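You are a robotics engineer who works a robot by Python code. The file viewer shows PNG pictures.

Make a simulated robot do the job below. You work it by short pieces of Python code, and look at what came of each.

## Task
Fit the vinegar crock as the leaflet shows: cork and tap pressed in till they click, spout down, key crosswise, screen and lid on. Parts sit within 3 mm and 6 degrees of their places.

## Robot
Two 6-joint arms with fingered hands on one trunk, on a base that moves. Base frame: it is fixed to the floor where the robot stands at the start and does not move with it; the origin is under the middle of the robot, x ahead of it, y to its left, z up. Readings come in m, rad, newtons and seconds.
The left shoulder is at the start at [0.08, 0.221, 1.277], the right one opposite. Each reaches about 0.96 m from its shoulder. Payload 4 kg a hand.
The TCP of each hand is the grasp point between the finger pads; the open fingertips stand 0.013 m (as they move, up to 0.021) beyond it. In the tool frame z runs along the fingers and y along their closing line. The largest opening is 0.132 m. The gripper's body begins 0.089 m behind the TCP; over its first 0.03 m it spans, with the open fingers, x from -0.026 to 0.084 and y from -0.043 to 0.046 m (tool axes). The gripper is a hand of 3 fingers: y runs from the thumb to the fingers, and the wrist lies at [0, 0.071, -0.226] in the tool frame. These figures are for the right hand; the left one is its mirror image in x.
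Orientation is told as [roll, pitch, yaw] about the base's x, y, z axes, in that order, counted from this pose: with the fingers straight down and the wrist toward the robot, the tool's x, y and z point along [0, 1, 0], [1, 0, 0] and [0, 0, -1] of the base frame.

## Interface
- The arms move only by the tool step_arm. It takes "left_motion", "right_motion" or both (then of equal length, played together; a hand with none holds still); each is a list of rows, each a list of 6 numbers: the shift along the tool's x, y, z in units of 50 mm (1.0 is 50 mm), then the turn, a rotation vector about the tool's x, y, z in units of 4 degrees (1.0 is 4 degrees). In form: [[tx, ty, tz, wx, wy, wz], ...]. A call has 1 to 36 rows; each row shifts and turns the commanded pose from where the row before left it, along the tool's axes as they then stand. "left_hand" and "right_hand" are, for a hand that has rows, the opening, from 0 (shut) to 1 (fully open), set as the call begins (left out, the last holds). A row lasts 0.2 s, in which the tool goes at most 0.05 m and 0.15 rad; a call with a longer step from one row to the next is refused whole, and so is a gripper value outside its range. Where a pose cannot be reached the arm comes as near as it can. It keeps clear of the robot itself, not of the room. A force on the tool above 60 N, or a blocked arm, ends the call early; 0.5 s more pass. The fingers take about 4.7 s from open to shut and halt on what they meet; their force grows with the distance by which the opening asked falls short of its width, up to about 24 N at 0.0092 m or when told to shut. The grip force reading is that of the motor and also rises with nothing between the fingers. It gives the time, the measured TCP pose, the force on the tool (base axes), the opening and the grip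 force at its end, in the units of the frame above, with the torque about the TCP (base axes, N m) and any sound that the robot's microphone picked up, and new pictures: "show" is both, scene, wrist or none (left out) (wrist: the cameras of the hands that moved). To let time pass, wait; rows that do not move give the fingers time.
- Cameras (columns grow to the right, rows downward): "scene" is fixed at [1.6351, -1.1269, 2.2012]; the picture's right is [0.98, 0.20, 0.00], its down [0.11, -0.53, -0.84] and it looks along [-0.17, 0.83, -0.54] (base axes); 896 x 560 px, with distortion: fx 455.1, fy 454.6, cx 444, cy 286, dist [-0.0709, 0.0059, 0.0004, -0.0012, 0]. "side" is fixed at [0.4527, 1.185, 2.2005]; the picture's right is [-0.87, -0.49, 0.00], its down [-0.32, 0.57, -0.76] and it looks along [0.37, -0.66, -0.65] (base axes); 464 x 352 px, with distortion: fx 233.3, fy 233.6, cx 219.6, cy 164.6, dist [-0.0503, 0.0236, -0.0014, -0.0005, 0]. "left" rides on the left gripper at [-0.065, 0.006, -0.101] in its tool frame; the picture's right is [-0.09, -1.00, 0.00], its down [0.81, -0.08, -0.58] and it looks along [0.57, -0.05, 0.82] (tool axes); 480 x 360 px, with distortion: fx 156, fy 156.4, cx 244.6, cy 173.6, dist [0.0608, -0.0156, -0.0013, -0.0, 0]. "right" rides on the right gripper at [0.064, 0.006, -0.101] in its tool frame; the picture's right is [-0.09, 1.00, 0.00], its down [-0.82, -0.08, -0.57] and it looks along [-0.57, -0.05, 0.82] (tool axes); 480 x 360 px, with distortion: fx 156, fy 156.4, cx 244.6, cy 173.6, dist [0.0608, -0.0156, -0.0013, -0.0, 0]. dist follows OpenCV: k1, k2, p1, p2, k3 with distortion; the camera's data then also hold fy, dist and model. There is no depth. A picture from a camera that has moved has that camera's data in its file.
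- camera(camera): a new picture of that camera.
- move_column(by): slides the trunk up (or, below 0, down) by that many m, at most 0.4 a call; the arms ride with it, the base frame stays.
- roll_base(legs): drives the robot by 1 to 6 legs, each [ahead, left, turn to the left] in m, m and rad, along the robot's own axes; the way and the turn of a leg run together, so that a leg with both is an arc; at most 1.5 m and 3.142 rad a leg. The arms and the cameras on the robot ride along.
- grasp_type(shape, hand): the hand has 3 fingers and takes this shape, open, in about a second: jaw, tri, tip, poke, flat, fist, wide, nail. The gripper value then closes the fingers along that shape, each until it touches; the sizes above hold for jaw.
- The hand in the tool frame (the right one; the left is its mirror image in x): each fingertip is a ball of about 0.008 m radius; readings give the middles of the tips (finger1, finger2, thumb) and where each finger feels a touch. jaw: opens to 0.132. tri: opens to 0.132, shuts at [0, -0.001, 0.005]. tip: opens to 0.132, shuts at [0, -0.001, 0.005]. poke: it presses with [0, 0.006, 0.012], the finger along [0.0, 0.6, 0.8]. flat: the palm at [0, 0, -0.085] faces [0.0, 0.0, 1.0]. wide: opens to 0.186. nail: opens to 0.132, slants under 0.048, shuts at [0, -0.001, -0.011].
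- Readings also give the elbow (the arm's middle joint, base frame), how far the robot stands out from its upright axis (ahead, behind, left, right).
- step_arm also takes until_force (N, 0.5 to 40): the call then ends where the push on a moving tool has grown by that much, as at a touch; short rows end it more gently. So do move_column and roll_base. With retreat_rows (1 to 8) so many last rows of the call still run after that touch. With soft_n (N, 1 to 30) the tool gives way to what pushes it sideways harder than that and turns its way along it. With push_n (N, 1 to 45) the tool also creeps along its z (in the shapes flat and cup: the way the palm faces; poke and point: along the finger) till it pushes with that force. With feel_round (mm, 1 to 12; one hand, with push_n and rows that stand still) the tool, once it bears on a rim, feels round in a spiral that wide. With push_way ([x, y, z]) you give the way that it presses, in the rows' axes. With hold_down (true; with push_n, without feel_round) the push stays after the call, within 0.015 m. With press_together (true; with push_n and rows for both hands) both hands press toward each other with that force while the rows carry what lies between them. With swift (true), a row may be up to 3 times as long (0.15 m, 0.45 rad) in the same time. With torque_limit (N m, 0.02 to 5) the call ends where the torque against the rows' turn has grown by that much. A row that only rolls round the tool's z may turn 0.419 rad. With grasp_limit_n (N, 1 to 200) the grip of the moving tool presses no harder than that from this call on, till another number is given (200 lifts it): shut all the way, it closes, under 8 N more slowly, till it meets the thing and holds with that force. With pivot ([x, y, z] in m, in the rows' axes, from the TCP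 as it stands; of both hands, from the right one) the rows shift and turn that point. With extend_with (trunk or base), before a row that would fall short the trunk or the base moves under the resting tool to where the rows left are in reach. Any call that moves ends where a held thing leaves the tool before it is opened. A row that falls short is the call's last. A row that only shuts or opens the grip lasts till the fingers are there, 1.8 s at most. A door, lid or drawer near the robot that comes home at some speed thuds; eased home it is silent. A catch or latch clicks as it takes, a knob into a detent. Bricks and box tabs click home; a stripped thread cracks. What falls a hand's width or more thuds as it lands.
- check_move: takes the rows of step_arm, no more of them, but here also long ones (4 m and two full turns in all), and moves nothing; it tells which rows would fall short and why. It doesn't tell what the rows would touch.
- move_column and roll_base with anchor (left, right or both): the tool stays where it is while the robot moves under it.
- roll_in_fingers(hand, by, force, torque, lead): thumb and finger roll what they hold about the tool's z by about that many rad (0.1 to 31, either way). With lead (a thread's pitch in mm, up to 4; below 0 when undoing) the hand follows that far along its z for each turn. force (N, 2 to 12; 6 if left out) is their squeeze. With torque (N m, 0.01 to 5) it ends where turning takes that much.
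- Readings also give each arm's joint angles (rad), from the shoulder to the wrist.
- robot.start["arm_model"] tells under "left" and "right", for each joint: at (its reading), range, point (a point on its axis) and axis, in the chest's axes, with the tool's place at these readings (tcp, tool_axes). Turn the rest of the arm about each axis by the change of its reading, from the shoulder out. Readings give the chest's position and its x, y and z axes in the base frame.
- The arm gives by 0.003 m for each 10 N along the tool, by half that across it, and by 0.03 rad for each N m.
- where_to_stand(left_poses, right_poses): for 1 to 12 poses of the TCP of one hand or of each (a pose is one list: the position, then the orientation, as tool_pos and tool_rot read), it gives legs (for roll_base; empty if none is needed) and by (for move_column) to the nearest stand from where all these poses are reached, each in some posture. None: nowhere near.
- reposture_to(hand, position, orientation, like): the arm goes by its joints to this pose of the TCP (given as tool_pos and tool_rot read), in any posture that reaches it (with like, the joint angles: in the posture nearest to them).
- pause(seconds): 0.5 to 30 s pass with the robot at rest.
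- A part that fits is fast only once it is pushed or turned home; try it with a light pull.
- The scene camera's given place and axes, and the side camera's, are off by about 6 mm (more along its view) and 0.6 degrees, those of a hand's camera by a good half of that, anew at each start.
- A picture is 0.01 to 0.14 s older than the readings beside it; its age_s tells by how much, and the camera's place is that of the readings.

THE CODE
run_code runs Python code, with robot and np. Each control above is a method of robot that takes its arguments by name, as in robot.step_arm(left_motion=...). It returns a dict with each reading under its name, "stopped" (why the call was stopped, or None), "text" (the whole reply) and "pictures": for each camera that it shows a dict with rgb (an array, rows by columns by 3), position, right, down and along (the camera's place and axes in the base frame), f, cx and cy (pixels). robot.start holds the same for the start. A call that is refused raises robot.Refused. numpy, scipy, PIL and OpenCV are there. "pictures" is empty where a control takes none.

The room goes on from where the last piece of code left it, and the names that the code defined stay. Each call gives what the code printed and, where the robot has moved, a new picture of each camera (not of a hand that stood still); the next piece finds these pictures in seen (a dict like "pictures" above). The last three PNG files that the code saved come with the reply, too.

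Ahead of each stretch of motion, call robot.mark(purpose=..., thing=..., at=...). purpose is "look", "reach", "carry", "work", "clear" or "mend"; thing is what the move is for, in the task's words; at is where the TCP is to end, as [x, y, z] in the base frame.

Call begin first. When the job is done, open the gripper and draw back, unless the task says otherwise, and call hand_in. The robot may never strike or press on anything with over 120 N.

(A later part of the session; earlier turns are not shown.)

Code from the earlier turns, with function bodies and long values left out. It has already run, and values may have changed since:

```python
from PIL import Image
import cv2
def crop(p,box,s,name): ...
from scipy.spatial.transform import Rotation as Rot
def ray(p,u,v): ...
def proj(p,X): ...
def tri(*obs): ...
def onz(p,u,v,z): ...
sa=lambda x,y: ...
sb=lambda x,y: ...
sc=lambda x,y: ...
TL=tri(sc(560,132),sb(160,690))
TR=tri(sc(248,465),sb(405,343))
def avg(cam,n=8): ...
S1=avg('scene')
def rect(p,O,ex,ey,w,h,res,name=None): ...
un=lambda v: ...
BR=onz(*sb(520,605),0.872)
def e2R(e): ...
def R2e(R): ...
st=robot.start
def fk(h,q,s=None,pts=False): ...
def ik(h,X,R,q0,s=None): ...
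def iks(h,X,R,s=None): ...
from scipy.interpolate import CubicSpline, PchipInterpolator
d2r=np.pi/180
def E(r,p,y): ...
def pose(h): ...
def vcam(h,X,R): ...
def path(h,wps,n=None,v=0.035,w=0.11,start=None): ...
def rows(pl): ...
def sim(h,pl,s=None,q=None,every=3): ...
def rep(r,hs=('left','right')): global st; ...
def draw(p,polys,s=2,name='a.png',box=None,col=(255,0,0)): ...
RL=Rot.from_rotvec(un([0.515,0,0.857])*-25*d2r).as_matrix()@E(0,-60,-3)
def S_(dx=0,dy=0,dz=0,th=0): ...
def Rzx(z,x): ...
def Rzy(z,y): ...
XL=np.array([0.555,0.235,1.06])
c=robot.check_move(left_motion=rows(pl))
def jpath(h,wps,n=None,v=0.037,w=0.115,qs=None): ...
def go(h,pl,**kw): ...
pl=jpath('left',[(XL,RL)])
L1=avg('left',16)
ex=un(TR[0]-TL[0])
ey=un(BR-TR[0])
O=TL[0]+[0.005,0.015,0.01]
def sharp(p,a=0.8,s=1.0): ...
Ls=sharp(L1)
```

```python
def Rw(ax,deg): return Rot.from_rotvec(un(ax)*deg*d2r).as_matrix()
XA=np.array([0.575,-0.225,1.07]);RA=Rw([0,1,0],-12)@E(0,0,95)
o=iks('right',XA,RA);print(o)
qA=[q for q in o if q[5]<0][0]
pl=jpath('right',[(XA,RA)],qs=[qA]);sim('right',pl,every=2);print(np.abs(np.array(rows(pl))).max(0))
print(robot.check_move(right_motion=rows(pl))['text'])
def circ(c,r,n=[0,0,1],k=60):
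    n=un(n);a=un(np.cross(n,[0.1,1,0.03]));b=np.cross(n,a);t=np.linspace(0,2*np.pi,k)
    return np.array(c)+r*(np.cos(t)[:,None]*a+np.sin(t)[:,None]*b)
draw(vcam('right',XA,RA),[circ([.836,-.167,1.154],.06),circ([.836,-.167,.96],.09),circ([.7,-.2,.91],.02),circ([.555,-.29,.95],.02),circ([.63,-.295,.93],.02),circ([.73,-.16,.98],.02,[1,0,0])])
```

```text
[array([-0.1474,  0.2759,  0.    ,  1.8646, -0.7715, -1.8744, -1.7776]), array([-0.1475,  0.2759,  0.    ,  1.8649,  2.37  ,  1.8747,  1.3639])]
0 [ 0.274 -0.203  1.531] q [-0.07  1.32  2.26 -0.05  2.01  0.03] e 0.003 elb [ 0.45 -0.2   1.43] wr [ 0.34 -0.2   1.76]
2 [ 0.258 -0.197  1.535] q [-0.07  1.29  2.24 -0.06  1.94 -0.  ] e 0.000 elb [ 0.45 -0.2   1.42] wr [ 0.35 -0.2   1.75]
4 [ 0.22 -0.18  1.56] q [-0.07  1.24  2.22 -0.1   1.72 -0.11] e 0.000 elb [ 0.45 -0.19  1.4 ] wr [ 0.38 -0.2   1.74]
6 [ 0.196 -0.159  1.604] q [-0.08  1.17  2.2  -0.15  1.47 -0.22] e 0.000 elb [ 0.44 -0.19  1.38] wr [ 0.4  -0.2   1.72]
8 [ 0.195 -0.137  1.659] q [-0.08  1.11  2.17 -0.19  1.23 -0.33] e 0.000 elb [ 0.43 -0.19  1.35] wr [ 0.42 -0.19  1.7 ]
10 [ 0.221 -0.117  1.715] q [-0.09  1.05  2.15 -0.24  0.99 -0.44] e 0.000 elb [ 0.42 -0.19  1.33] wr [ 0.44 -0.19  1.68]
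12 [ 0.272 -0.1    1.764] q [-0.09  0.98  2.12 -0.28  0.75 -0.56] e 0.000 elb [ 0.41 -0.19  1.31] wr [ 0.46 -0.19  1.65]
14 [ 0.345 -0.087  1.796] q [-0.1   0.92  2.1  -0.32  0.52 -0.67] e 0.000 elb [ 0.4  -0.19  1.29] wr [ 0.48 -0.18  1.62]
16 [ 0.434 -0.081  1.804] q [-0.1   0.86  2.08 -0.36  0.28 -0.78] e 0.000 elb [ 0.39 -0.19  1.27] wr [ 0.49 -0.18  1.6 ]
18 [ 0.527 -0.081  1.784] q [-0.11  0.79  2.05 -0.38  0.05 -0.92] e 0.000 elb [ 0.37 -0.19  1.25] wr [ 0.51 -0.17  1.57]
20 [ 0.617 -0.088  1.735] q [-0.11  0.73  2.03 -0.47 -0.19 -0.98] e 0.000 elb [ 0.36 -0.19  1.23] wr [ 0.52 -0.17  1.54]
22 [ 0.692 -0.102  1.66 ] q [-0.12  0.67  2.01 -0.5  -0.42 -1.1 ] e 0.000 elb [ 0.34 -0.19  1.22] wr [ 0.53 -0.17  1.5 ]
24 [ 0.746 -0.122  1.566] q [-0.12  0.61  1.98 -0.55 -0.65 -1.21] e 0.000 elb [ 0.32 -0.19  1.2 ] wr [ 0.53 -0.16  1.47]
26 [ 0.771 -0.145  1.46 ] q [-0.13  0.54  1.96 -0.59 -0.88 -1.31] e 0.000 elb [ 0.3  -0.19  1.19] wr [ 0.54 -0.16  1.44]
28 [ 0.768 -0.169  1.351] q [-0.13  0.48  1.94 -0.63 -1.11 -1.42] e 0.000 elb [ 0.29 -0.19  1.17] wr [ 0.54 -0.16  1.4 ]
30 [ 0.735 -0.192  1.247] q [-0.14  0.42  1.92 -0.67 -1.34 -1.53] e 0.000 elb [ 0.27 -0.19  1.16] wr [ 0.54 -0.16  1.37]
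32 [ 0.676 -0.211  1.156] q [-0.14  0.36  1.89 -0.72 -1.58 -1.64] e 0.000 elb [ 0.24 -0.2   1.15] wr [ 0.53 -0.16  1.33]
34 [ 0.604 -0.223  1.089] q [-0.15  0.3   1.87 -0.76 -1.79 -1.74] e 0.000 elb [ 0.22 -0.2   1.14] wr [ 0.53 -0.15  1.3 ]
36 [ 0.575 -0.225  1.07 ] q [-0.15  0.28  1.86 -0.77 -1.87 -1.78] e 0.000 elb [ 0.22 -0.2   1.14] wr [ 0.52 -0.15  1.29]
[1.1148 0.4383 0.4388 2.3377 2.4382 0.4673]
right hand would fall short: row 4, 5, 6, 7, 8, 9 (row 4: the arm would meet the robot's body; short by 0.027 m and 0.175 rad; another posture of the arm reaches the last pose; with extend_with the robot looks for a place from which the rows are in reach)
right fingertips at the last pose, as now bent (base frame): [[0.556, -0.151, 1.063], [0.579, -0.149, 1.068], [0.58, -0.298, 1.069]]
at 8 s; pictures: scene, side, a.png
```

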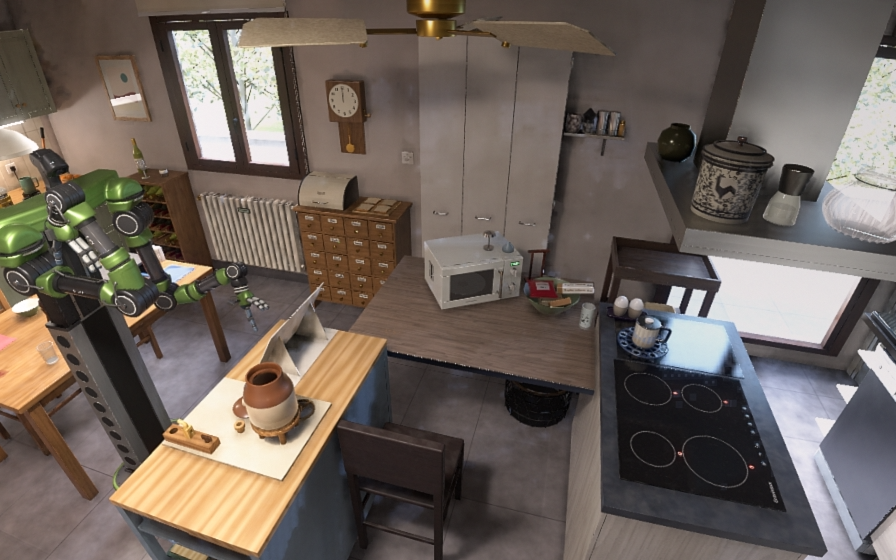

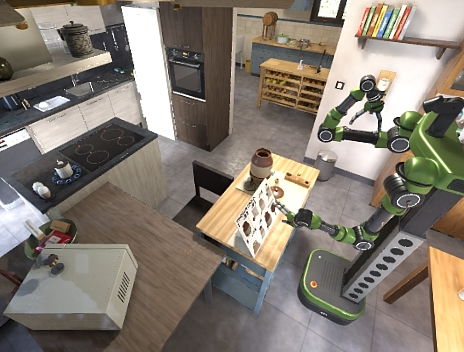

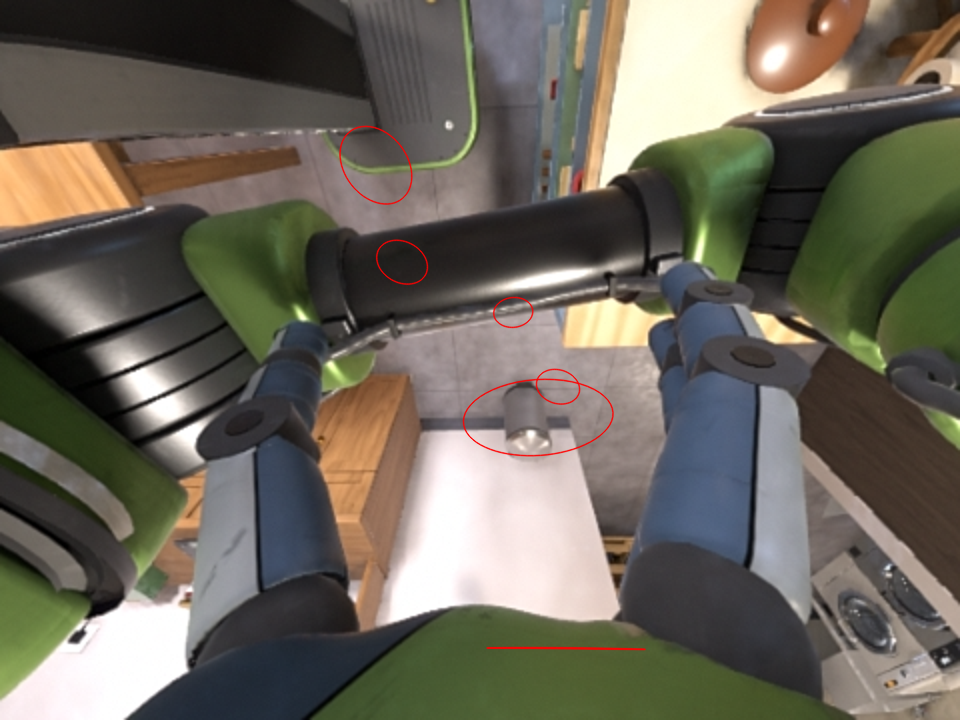

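```python
def qpath(h,Qs,n=None,v=0.04,w=0.135):
    X0,Rs=pose(h);q=np.array(st[h+'_joint angles'])
    Xf,Rf=fk(h,q);dX=X0-Xf;dR=Rot.from_matrix(Rs@Rf.T).as_rotvec()
    Q=np.array([q]+[np.array(a) for a in Qs]);T=np.r_[0,np.cumsum(np.linalg.norm(np.diff(Q,axis=0),axis=1))];T/=T[-1]
    f=PchipInterpolator(T,Q)
    def at(s):
        X,R=fk(h,f(s));return X+dX*(1-s),Rot.from_rotvec(dR*(1-s)).as_matrix()@R
    ss=np.linspace(0,1,101);pp=[at(s) for s in ss]
    L=np.r_[0,np.cumsum([max(np.linalg.norm(b[0]-a[0])/v,Rot.from_matrix(a[1].T@b[1]).magnitude()/w) for a,b in zip(pp[:-1],pp[1:])])]
    if n is None: n=int(np.ceil(L[-1])+2)
    k=np.arange(n)+.5;sp=np.minimum(1,np.minimum(k,n-k)/2.);s=np.r_[0,np.cumsum(sp)]/sp.sum()*L[-1]
    return [at(x) for x in np.interp(s,L,ss)]
Qs=[[-0.14,0.72,0,2.0,-0.25,1.45,-0.25],[-0.2,0.05,0,2.05,-0.55,0.0,-0.85],qA]
pl=qpath('right',Qs,w=0.145);sim('right',pl,every=2);print(len(pl),np.linalg.norm(np.array(rows(pl))[:,3:],axis=1).max()*4*d2r)
print(robot.check_move(right_motion=rows(pl)[:36])['text'])
```

```text
0 [ 0.274 -0.203  1.531] q [-0.07  1.32  2.26 -0.05  2.01  0.03] e 0.003 elb [ 0.45 -0.2   1.43] wr [ 0.34 -0.2   1.76]
2 [ 0.271 -0.196  1.529] q [-0.07  1.25  2.22 -0.07  1.97  0.01] e 0.000 elb [ 0.45 -0.19  1.41] wr [ 0.37 -0.2   1.74]
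4 [ 0.267 -0.181  1.53 ] q [-0.09  1.13  2.15 -0.11  1.88 -0.04] e 0.000 elb [ 0.43 -0.19  1.36] wr [ 0.42 -0.19  1.71]
6 [ 0.269 -0.164  1.536] q [-0.1   1.01  2.08 -0.15  1.78 -0.09] e 0.000 elb [ 0.42 -0.19  1.32] wr [ 0.47 -0.18  1.66]
8 [ 0.277 -0.145  1.545] q [-0.12  0.9   2.03 -0.19  1.67 -0.15] e 0.000 elb [ 0.39 -0.18  1.28] wr [ 0.5  -0.17  1.61]
10 [ 0.292 -0.123  1.553] q [-0.13  0.78  1.99 -0.23  1.53 -0.22] e 0.000 elb [ 0.37 -0.18  1.25] wr [ 0.52 -0.16  1.55]
12 [ 0.309 -0.099  1.563] q [-0.14  0.66  1.99 -0.27  1.37 -0.29] e 0.000 elb [ 0.34 -0.18  1.21] wr [ 0.53 -0.16  1.5 ]
14 [ 0.337 -0.075  1.566] q [-0.16  0.54  1.99 -0.32  1.2  -0.36] e 0.000 elb [ 0.3  -0.19  1.19] wr [ 0.53 -0.15  1.45]
16 [ 0.374 -0.053  1.561] q [-0.17  0.43  2.   -0.36  1.02 -0.44] e 0.000 elb [ 0.27 -0.19  1.16] wr [ 0.52 -0.15  1.4 ]
18 [ 0.417 -0.034  1.543] q [-0.18  0.32  2.01 -0.4   0.84 -0.51] e 0.000 elb [ 0.23 -0.19  1.14] wr [ 0.5  -0.15  1.35]
20 [ 0.465 -0.02   1.514] q [-0.18  0.22  2.02 -0.44  0.65 -0.58] e 0.000 elb [ 0.2  -0.2   1.13] wr [ 0.48 -0.15  1.31]
22 [ 0.513 -0.012  1.473] q [-0.19  0.14  2.03 -0.47  0.45 -0.66] e 0.000 elb [ 0.17 -0.2   1.12] wr [ 0.47 -0.15  1.28]
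24 [ 0.559 -0.012  1.425] q [-0.2   0.08  2.04 -0.51  0.23 -0.75] e 0.000 elb [ 0.15 -0.21  1.12] wr [ 0.45 -0.15  1.26]
26 [ 0.605 -0.023  1.377] q [-0.2   0.05  2.04 -1.29 -0.   -0.11] e 0.000 elb [ 0.14 -0.21  1.11] wr [ 0.45 -0.15  1.25]
28 [ 0.645 -0.044  1.329] q [-0.2   0.05  2.04 -0.59 -0.24 -0.96] e 0.000 elb [ 0.14 -0.21  1.11] wr [ 0.45 -0.15  1.25]
30 [ 0.672 -0.073  1.272] q [-0.2   0.06  2.03 -0.62 -0.48 -1.07] e 0.000 elb [ 0.14 -0.21  1.11] wr [ 0.45 -0.15  1.25]
32 [ 0.683 -0.107  1.214] q [-0.19  0.07  2.01 -0.65 -0.72 -1.18] e 0.000 elb [ 0.14 -0.21  1.12] wr [ 0.45 -0.15  1.25]
34 [ 0.679 -0.143  1.159] q [-0.19  0.08  1.99 -0.68 -0.96 -1.3 ] e 0.000 elb [ 0.15 -0.21  1.12] wr [ 0.46 -0.15  1.25]
36 [ 0.66  -0.177  1.112] q [-0.18  0.11  1.96 -0.71 -1.2  -1.43] e 0.000 elb [ 0.16 -0.21  1.12] wr [ 0.47 -0.15  1.25]
38 [ 0.63  -0.205  1.079] q [-0.17  0.16  1.93 -0.74 -1.46 -1.56] e 0.000 elb [ 0.18 -0.2   1.12] wr [ 0.49 -0.15  1.26]
40 [ 0.594 -0.222  1.067] q [-0.16  0.23  1.89 -0.76 -1.73 -1.7 ] e 0.000 elb [ 0.2  -0.2   1.13] wr [ 0.51 -0.15  1.28]
42 [ 0.575 -0.225  1.07 ] q [-0.15  0.28  1.86 -0.77 -1.87 -1.78] e 0.000 elb [ 0.22 -0.2   1.14] wr [ 0.52 -0.15  1.29]
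43 0.1421880324829177
every row is in reach
right fingertips at the last pose, as now bent (base frame): [[0.633, -0.107, 1.095], [0.647, -0.101, 1.114], [0.682, -0.247, 1.115]]
at 8 s; pictures: scene, side
```

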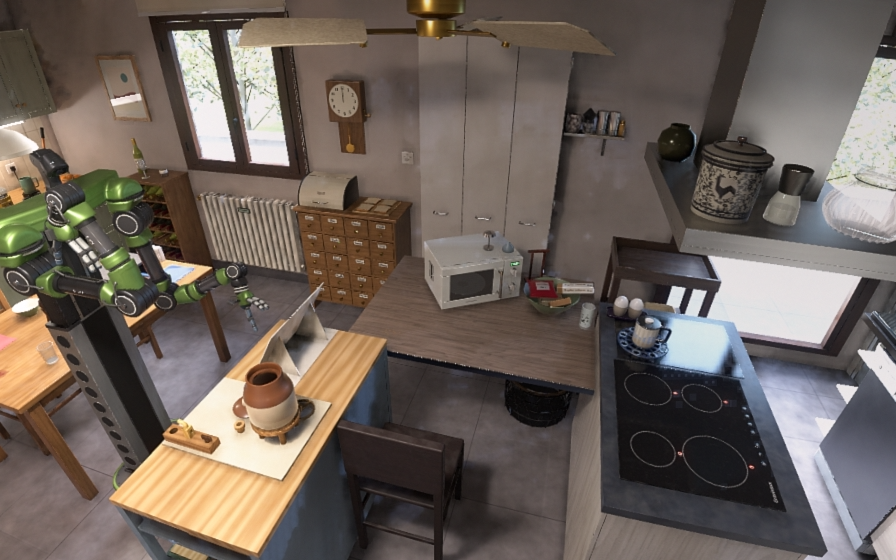

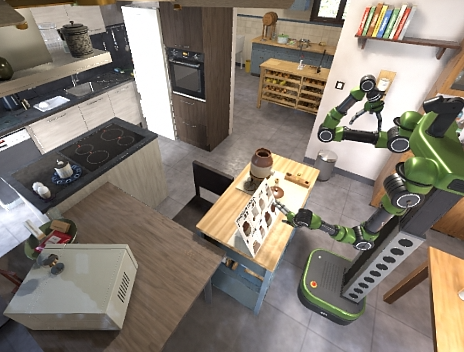

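```python
robot.mark(purpose='reach',thing='cork',at=[0.70,-0.20,0.905])
qm=np.array([-0.2,0.06,0,2.03,-0.62,-0.48,-1.07]);Xm,Rm=fk('right',qm)
try:
    rep(robot.reposture_to(hand='right',position=Xm.tolist(),orientation=R2e(Rm).tolist(),like=qm.tolist()),('right',))
    Rp0=robot.camera(camera='right')['pictures']['right']
    if st['right_joint angles'][5]<-0.3:
        pl=qpath('right',[[-0.185,0.09,0,1.98,-0.70,-1.15,-1.4],qA],w=0.125)
        if go('right',pl):
            Rp1=avg('right',8);crop(Rp1,(100,0,400,320),4,'a.png')
except robot.Refused as e: print('refused',e)
```

```text
refused it found no way there; nothing moved
at 8 s; pictures: scene, side
```

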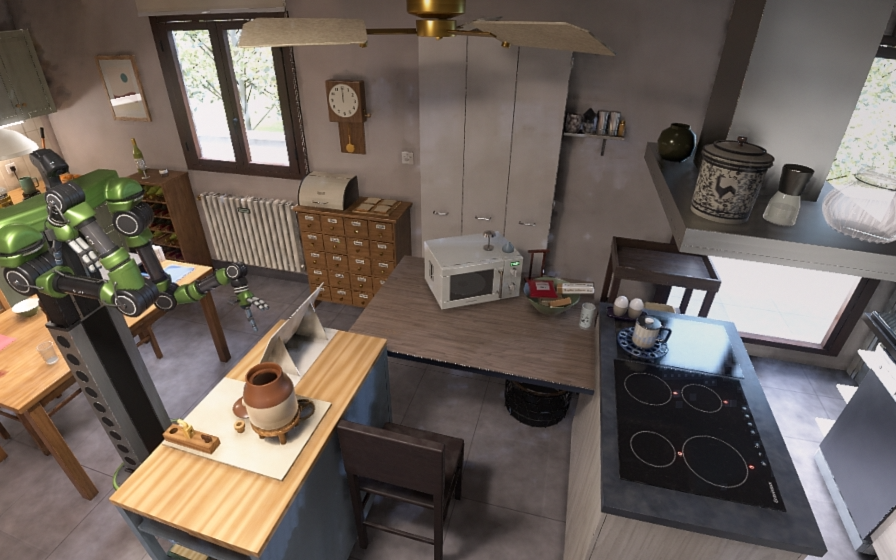

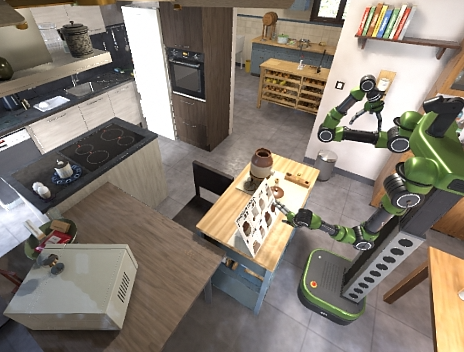

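```python
pl=qpath('right',Qs,w=0.145)
test=pl[:33]+[fk('right',[-0.19,0.07,0,2.01,a,-0.72,-1.18]) for a in(-0.3,0.1,0.5)]
c=robot.check_move(right_motion=rows(test));print(c['text'])
robot.mark(purpose='reach',thing='cork',at=[0.70,-0.20,0.905])
if 'fall short' not in c['text']:
    go('right',pl[:32])
else:
    go('right',pl[:21])
    rep(robot.reposture_to(hand='right',position=Xm.tolist(),orientation=R2e(Rm).tolist(),like=qm.tolist()),('right',))
Rp0=robot.camera(camera='right')['pictures']['right']
if st['right_joint angles'][5]<-0.3:
    pl=qpath('right',[[-0.185,0.09,0,1.98,-0.70,-1.2,-1.42],qA],w=0.125)
    if go('right',pl):
        Rp1=avg('right',8);crop(Rp1,(100,0,400,320),4,'a.png')
crop(Rp0,(0,0,480,360),2,'b.png')
```

```text
every row is in reach
right fingertips at the last pose, as now bent (base frame): [[0.559, 0.041, 1.329], [0.57, 0.026, 1.345], [0.675, 0.007, 1.24]]
t 15.6 stopped: None
right [ 0.6759 -0.0881  1.2444] [-87.    4.5 122. ] F [0.8, -0.8, 0.7] T [-0.02, -0.01, 0.0] w 0.1319 gf 0.0 q [-0.197, 0.051, 0.0, 2.044, -0.625, -0.604, -1.136]
  right joints allow a turn about the tool's z of : [5.236, -0.524]
t 19.2 stopped: None
right [ 0.5766 -0.2274  1.074 ] [-11.7   1.4  94.7] F [0.5, -0.5, -1.2] T [-0.01, -0.02, 0.01] w 0.1319 gf 0.0 q [-0.147, 0.279, 0.0, 1.876, -0.778, -1.887, -1.789]
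  right joints allow a turn about the tool's z of : [0.175, -1.222]
at 19 s; pictures: scene, right, side, a.png, b.png
```

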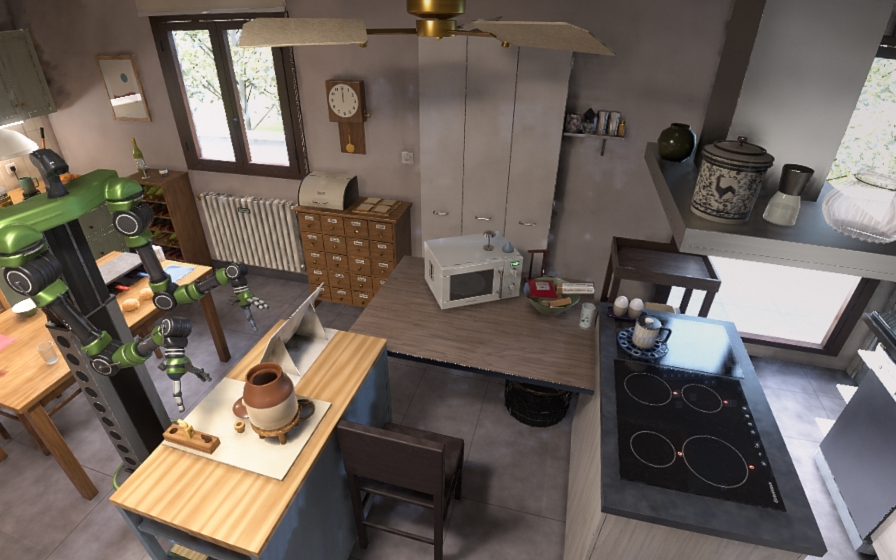

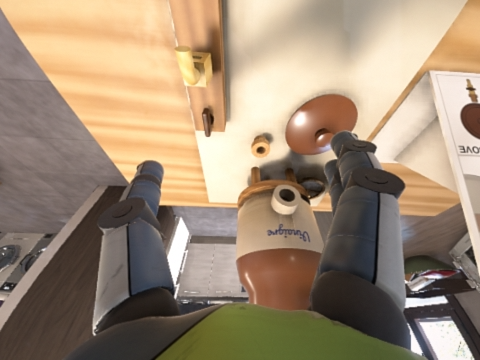

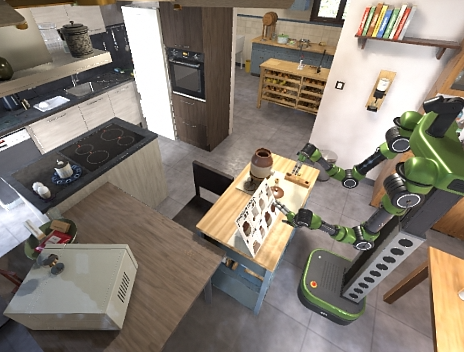

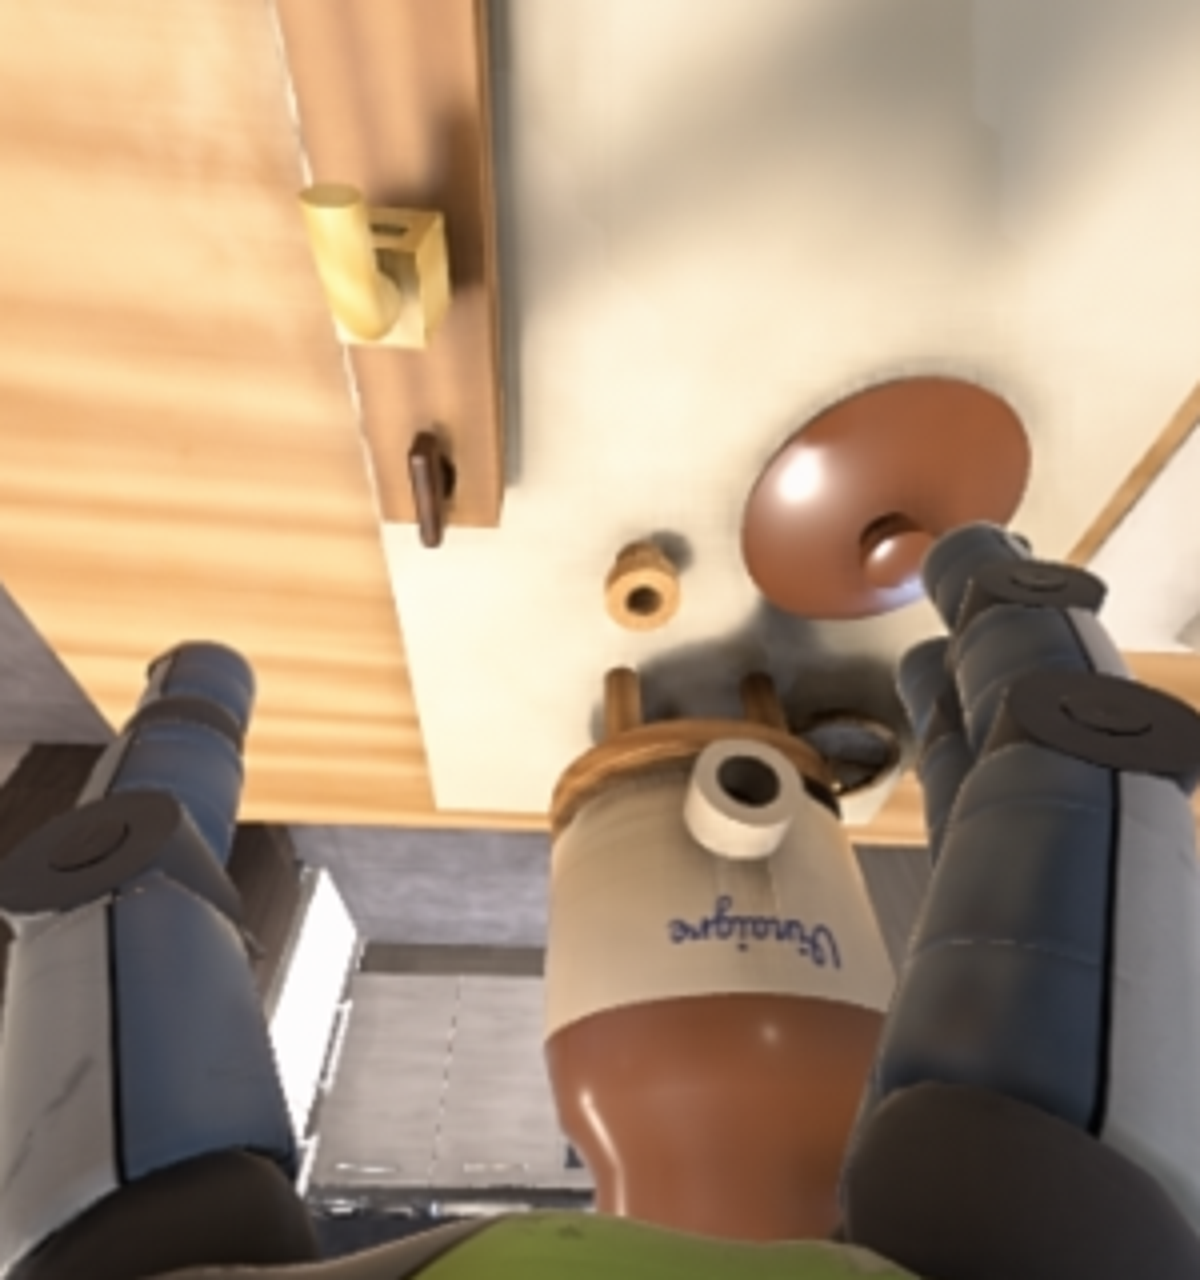

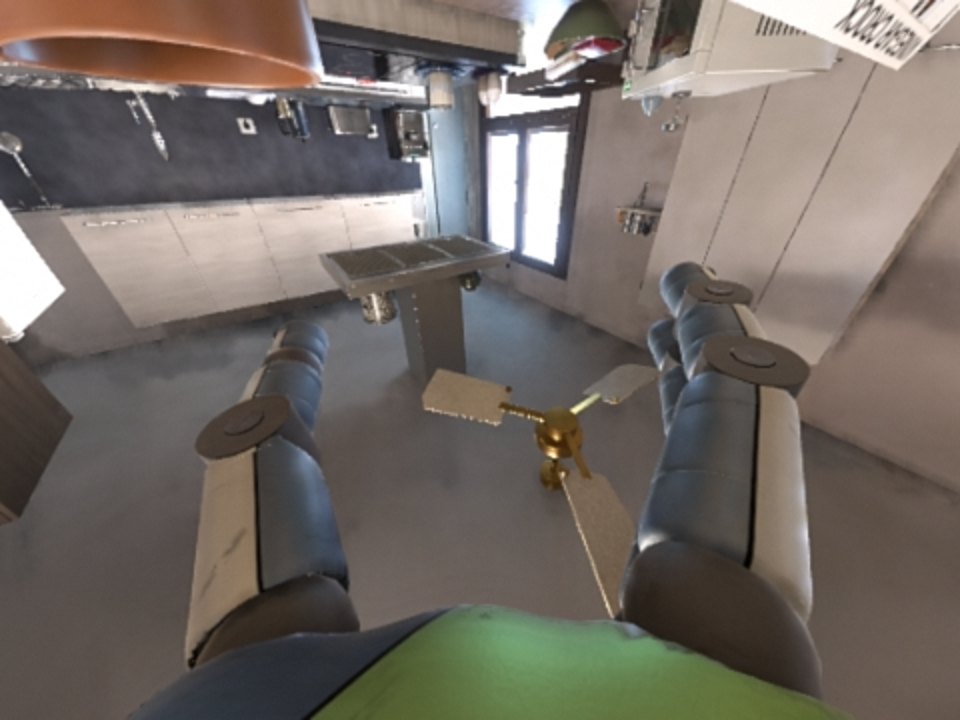

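```python
def zoom(p,box,s,polys=(),step=10,gam=1.0):
    a=p['rgb'].astype(np.float32)/255
    if gam!=1: a=a**gam
    M=np.array([[s,0,-box[0]*s],[0,s,-box[1]*s]],float)
    im=(np.clip(cv2.warpAffine(a,M,(int((box[2]-box[0])*s),int((box[3]-box[1])*s)),flags=cv2.INTER_CUBIC),0,1)*255).astype(np.uint8)
    for u in range(int(np.ceil(box[0]/step)*step),box[2],step):
        x=int((u-box[0])*s);cv2.putText(im,str(u),(x+2,12),0,.4,(0,255,255),1)
        for v in range(int(np.ceil(box[1]/step)*step),box[3],step):
            y=int((v-box[1])*s);cv2.drawMarker(im,(x,y),(0,200,255),cv2.MARKER_CROSS,7,1)
    for v in range(int(np.ceil(box[1]/step)*step),box[3],step): cv2.putText(im,str(v),(2,int((v-box[1])*s)-2),0,.4,(0,255,255),1)
    for L in polys:
        L=np.atleast_2d(L);uv=((proj(p,L) if L.shape[1]==3 else L)-box[:2])*s
        if len(uv)==1 or L.shape[1]==2:
            for w in uv: cv2.circle(im,tuple(int(t) for t in w.round()),2,(255,0,255),-1)
        else: cv2.polylines(im,[(uv*16).round().astype(np.int32)],False,(255,0,0),1,cv2.LINE_AA,4)
    return im
def save(name,*ims):
    H=max(i.shape[0] for i in ims);Image.fromarray(np.hstack([np.pad(i,((0,H-i.shape[0]),(0,4),(0,0))) for i in ims])).save(name)
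S2=avg('scene',8);D2=avg('side',8)
save('a.png',zoom(Rp1,(240,125,320,225),12))
save('b.png',zoom(Rp1,(165,35,240,145),11))
save('c.png',zoom(D2,(235,140,320,205),14))
```

```text
at 19 s; pictures: a.png, b.png, c.png
```

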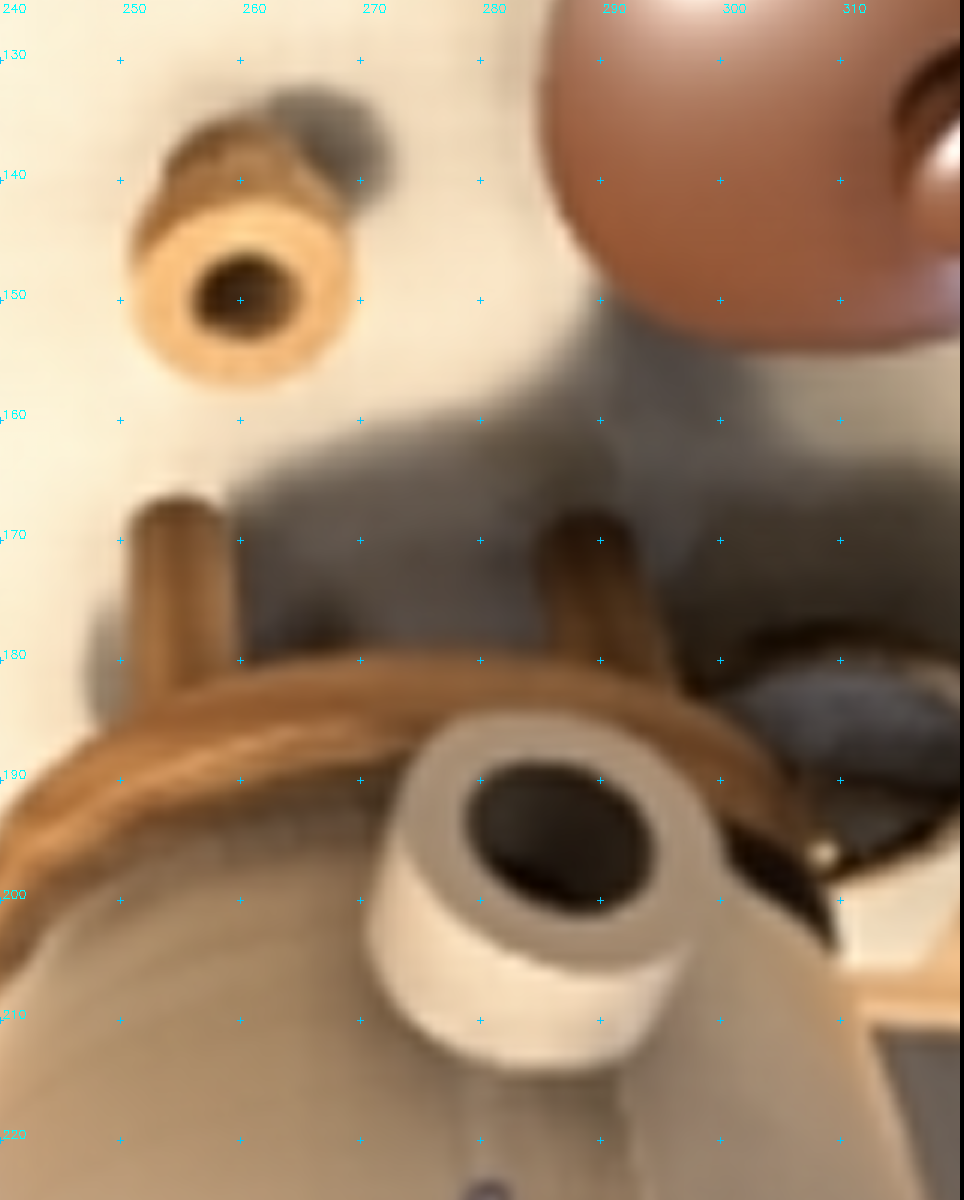

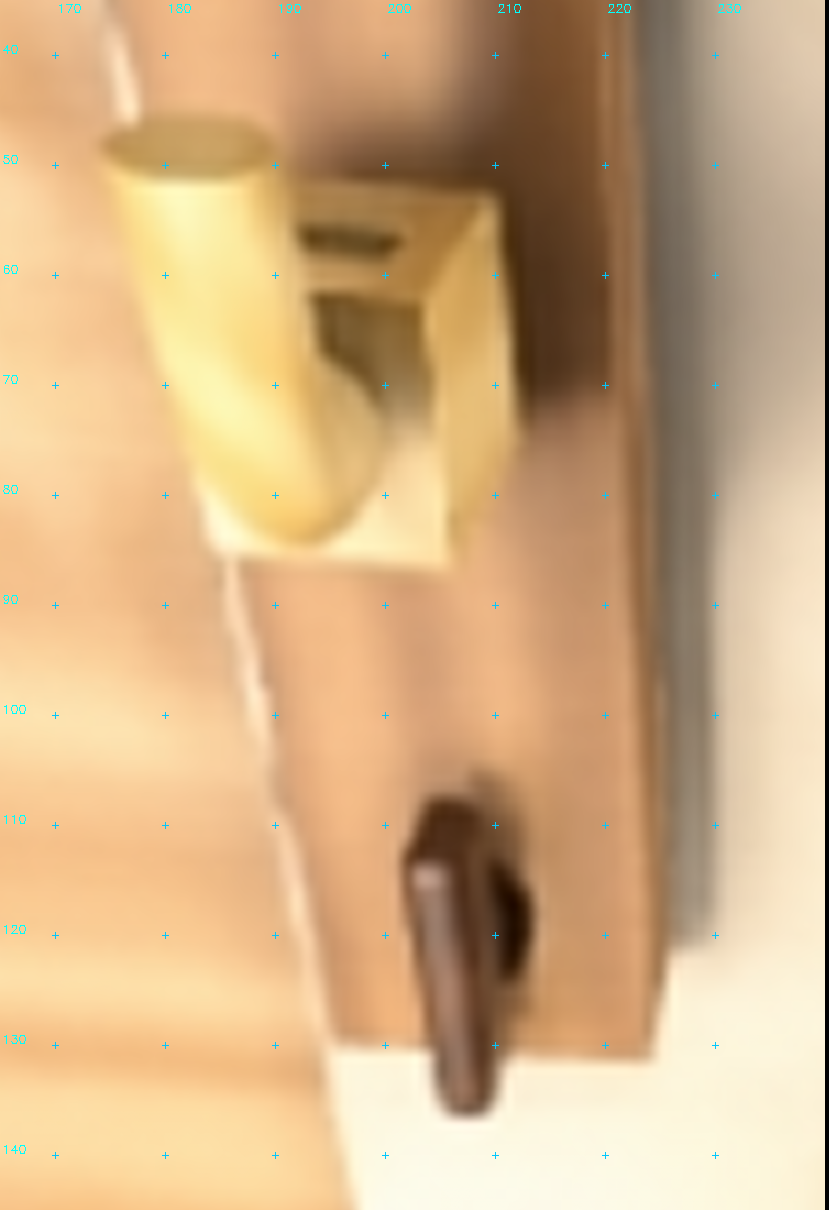

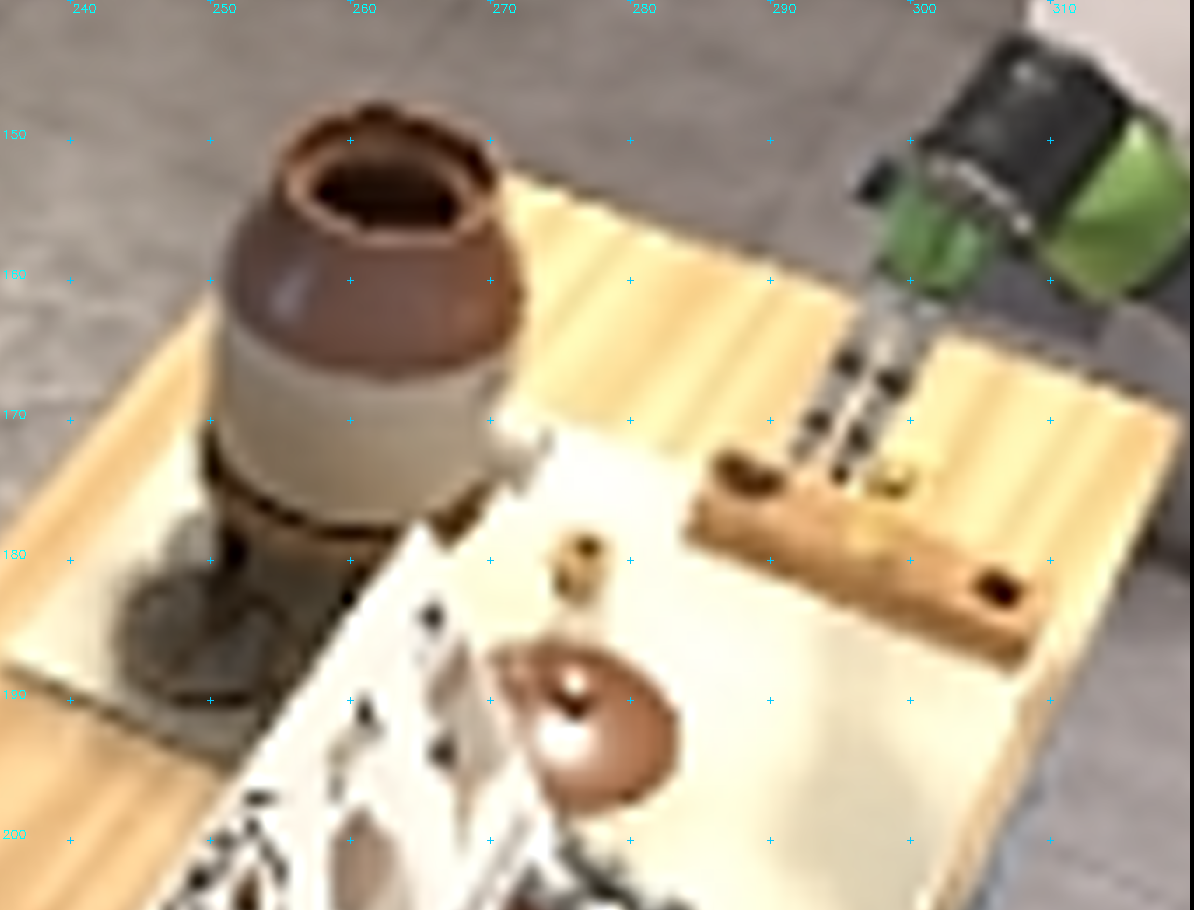

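```python
sB=lambda x,y:(S1,155+(x+.5)/12-.5,405+(y+.5)/12-.5)
ra=lambda x,y:(Rp1,100+(x+.5)/4-.5,(y+.5)/4-.5)
print('cork top',tri(sB(1005,229),(Rp1,260.4,149.7)),tri((D2,276.9,179),(Rp1,260.4,149.7)))
print('bung',tri((D2,273.3,172.9),(Rp1,286.6,194.8)))
print('mat far right',tri(sa(793,843),ra(437,808)))
print('block corners',tri(sB(757,391),(Rp1,224.2,131.3)),tri(sB(648,514),(Rp1,195.5,130)))
print('tap corners',tri(sB(372,305),(Rp1,184.3,85)),tri(sB(432,238),(Rp1,206,86.8)))
print('spout end',tri(sB(283,188),(Rp1,182.2,48.4)))
print('key top',tri(sB(608,378),(Rp1,205.8,124.8)))
print('lid knob',tri((D2,276,188.8),ra(897,558)))
print('screen',onz(*ra(845,752),.885),onz(D2,249.8,185.3,.885))
save('a.png',zoom(S2,(160,410,250,460),13))
save('b.png',zoom(S2,(228,358,320,448),12,gam=.7))
```

```text
cork top (array([ 0.6897, -0.1998,  0.9086]), [0.0025, 0.0025]) (array([ 0.6979, -0.1993,  0.9083]), [0.0055, 0.0055])
bung (array([ 0.7284, -0.1557,  0.997 ]), [0.0039, 0.0039])
mat far right (array([ 0.9367, -0.3544,  0.8696]), [0.0036, 0.0036])
block corners (array([ 0.6494, -0.269 ,  0.9052]), [0.0027, 0.0027]) (array([ 0.646 , -0.3188,  0.9079]), [0.0012, 0.0012])
tap corners (array([ 0.558 , -0.301 ,  0.9544]), [0.0019, 0.0019]) (array([ 0.5597, -0.2756,  0.955 ]), [0.0018, 0.0018])
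spout end (array([ 0.5222, -0.285 ,  0.9764]), [0.0006, 0.0006])
key top (array([ 0.6226, -0.2924,  0.9303]), [0.0017, 0.0017])
lid knob (array([ 0.6678, -0.0855,  0.9171]), [0.0049, 0.0049])
screen [ 0.8457 -0.0445  0.885 ] [ 0.8717 -0.0572  0.885 ]
at 19 s; pictures: a.png, b.png
```

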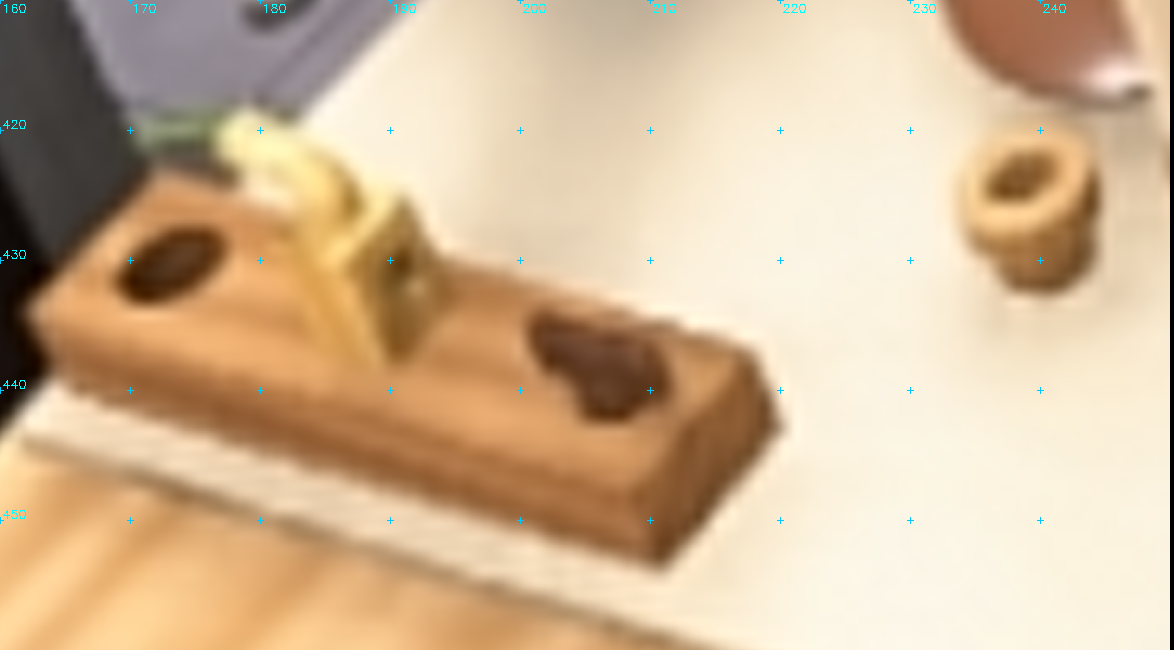

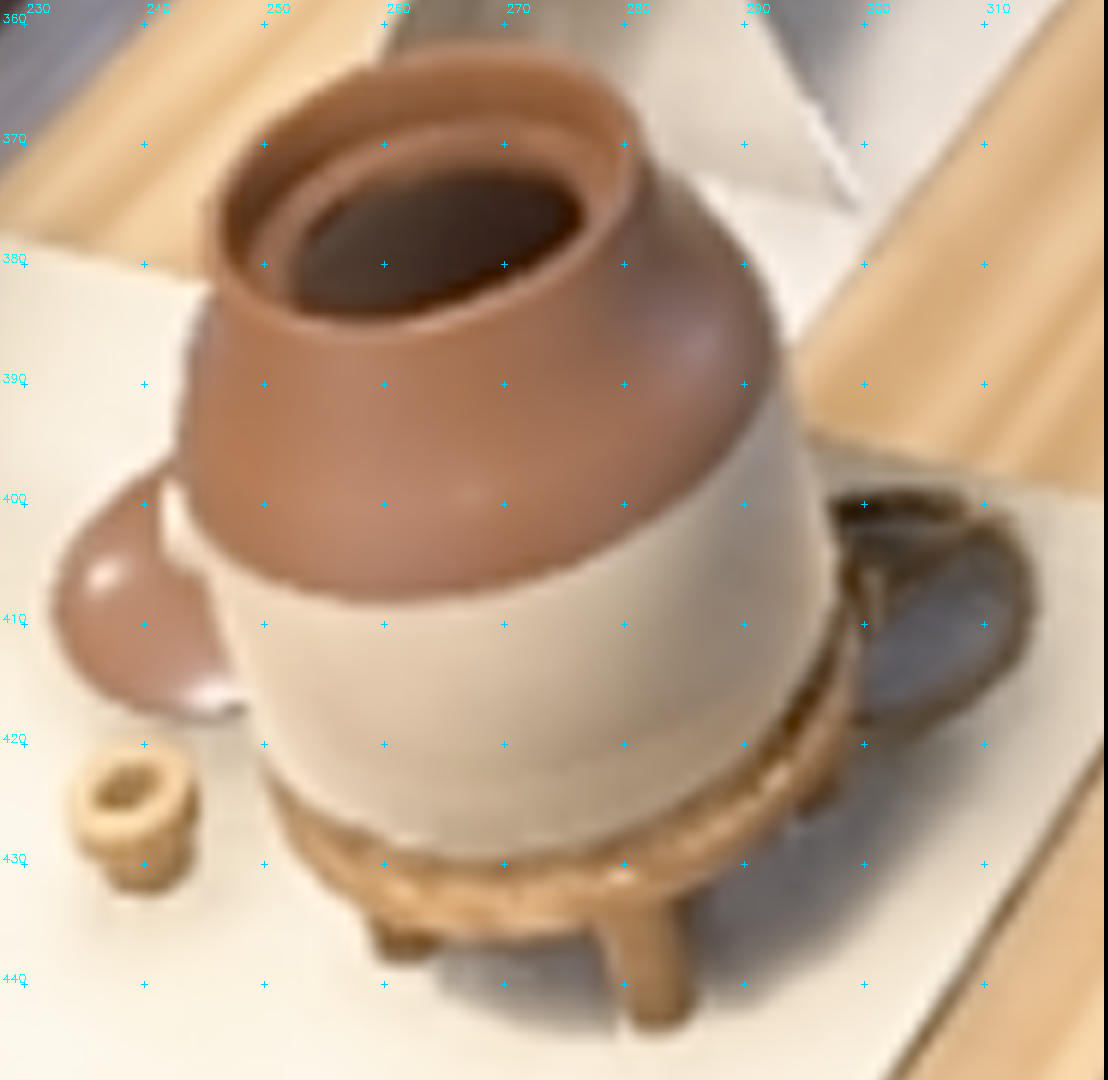

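```python
Xc=np.array([0.680,-0.203,0.965]);Rc=E(0,0,108)
pl=path('right',[(Xc,Rc)],n=11);sim('right',pl,every=11)
PS={}
def snap(h,n=8):
    p=avg(h,n);p['tool']=pose(h);p['tips']=np.array(st[h+'_fingertips']);p['hand']=h;return p
Rp1['tool']=pose('right');Rp1['tips']=np.array(st['right_fingertips']);Rp1['hand']='right'
if go('right',pl,right_hand=0.5):
    Rp2=snap('right');print(st['right_fingertips'])
    save('a.png',zoom(Rp2,(140,60,360,330),4.5,step=20,polys=[circ([.692,-.199,.908],.018),circ([.725,-.155,.997],.014,[1,0,0])]))
```

```text
0 [ 0.577 -0.227  1.074] q [-0.15  0.28  1.86 -0.78 -1.88 -1.78] e 0.000 elb [ 0.22 -0.2   1.14] wr [ 0.52 -0.16  1.29]
11 [ 0.68  -0.203  0.965] q [-0.15  0.59  1.07 -0.69 -1.53 -1.75] e 0.000 elb [ 0.32 -0.19  1.2 ] wr [ 0.66 -0.14  1.19]
t 21.8 stopped: None
right [ 0.6786 -0.2022  0.9657] [ -0.2   0.1 107.9] F [-0.6, -0.1, 0.7] T [0.02, 0.02, -0.01] w 0.0653 gf 0.0 q [-0.147, 0.572, 0.0, 1.108, -0.688, -1.546, -1.763]
  right joints allow a turn about the tool's z of : [1.222, -1.047]
[[0.012, 0.0413, 0.0056], [-0.0116, 0.041, 0.0062], [0.0001, -0.0419, 0.0046]]
at 22 s; pictures: scene, right, side, a.png
```

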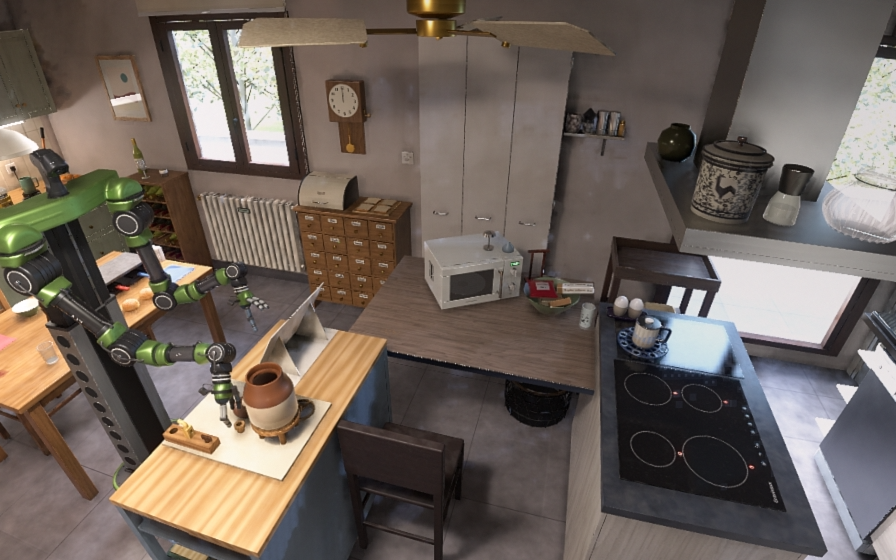

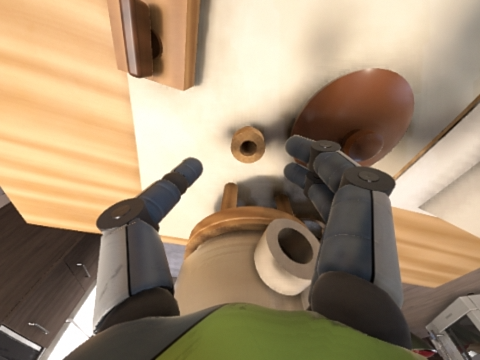

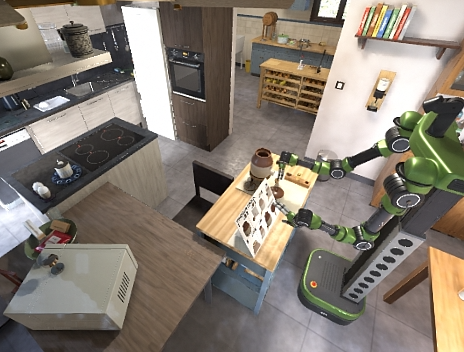

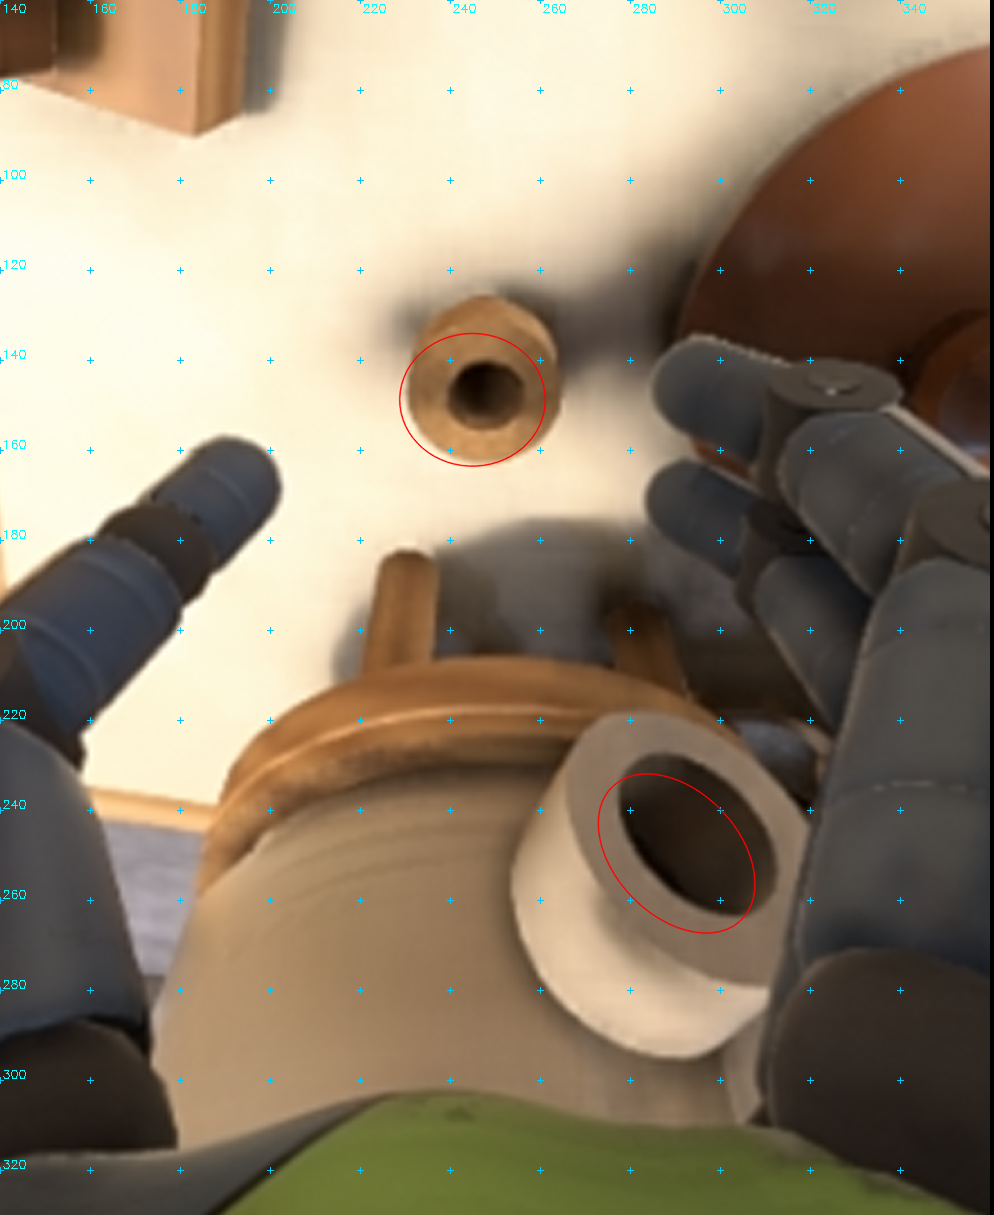

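```python
def sph(p,c,r):
    d=np.array(c)-p['position'];D=np.linalg.norm(d)
    return circ(c-d*(r/D)**2,r*np.sqrt(1-(r/D)**2),d)
def tipsw(p): X,R=p['tool'];return X+p['tips']@R.T
save('a.png',zoom(Rp2,(160,115,330,200),8,polys=[sph(Rp2,c,.008) for c in tipsw(Rp2)]))
save('b.png',zoom(Rp1,(115,115,385,200),5.3,polys=[sph(Rp1,c,.008) for c in tipsw(Rp1)]))
save('c.png',zoom(Rp2,(100,0,220,105),10,gam=.8))
for p in(Rp1,Rp2):
    X,R=p['tool'];print(R.T@(p['position']-X),(R.T@np.stack([p['right'],p['down'],p['along']],1)).ravel())
```

```text
[ 0.0641  0.0051 -0.101 ] [-0.0939 -0.8144 -0.5727  0.9955 -0.0786 -0.0515 -0.003  -0.5749  0.8182]
[ 0.0646  0.0063 -0.1003] [-0.0955 -0.8148 -0.5719  0.9955 -0.078  -0.0551  0.0003 -0.5746  0.8184]
at 22 s; pictures: a.png, b.png, c.png
```

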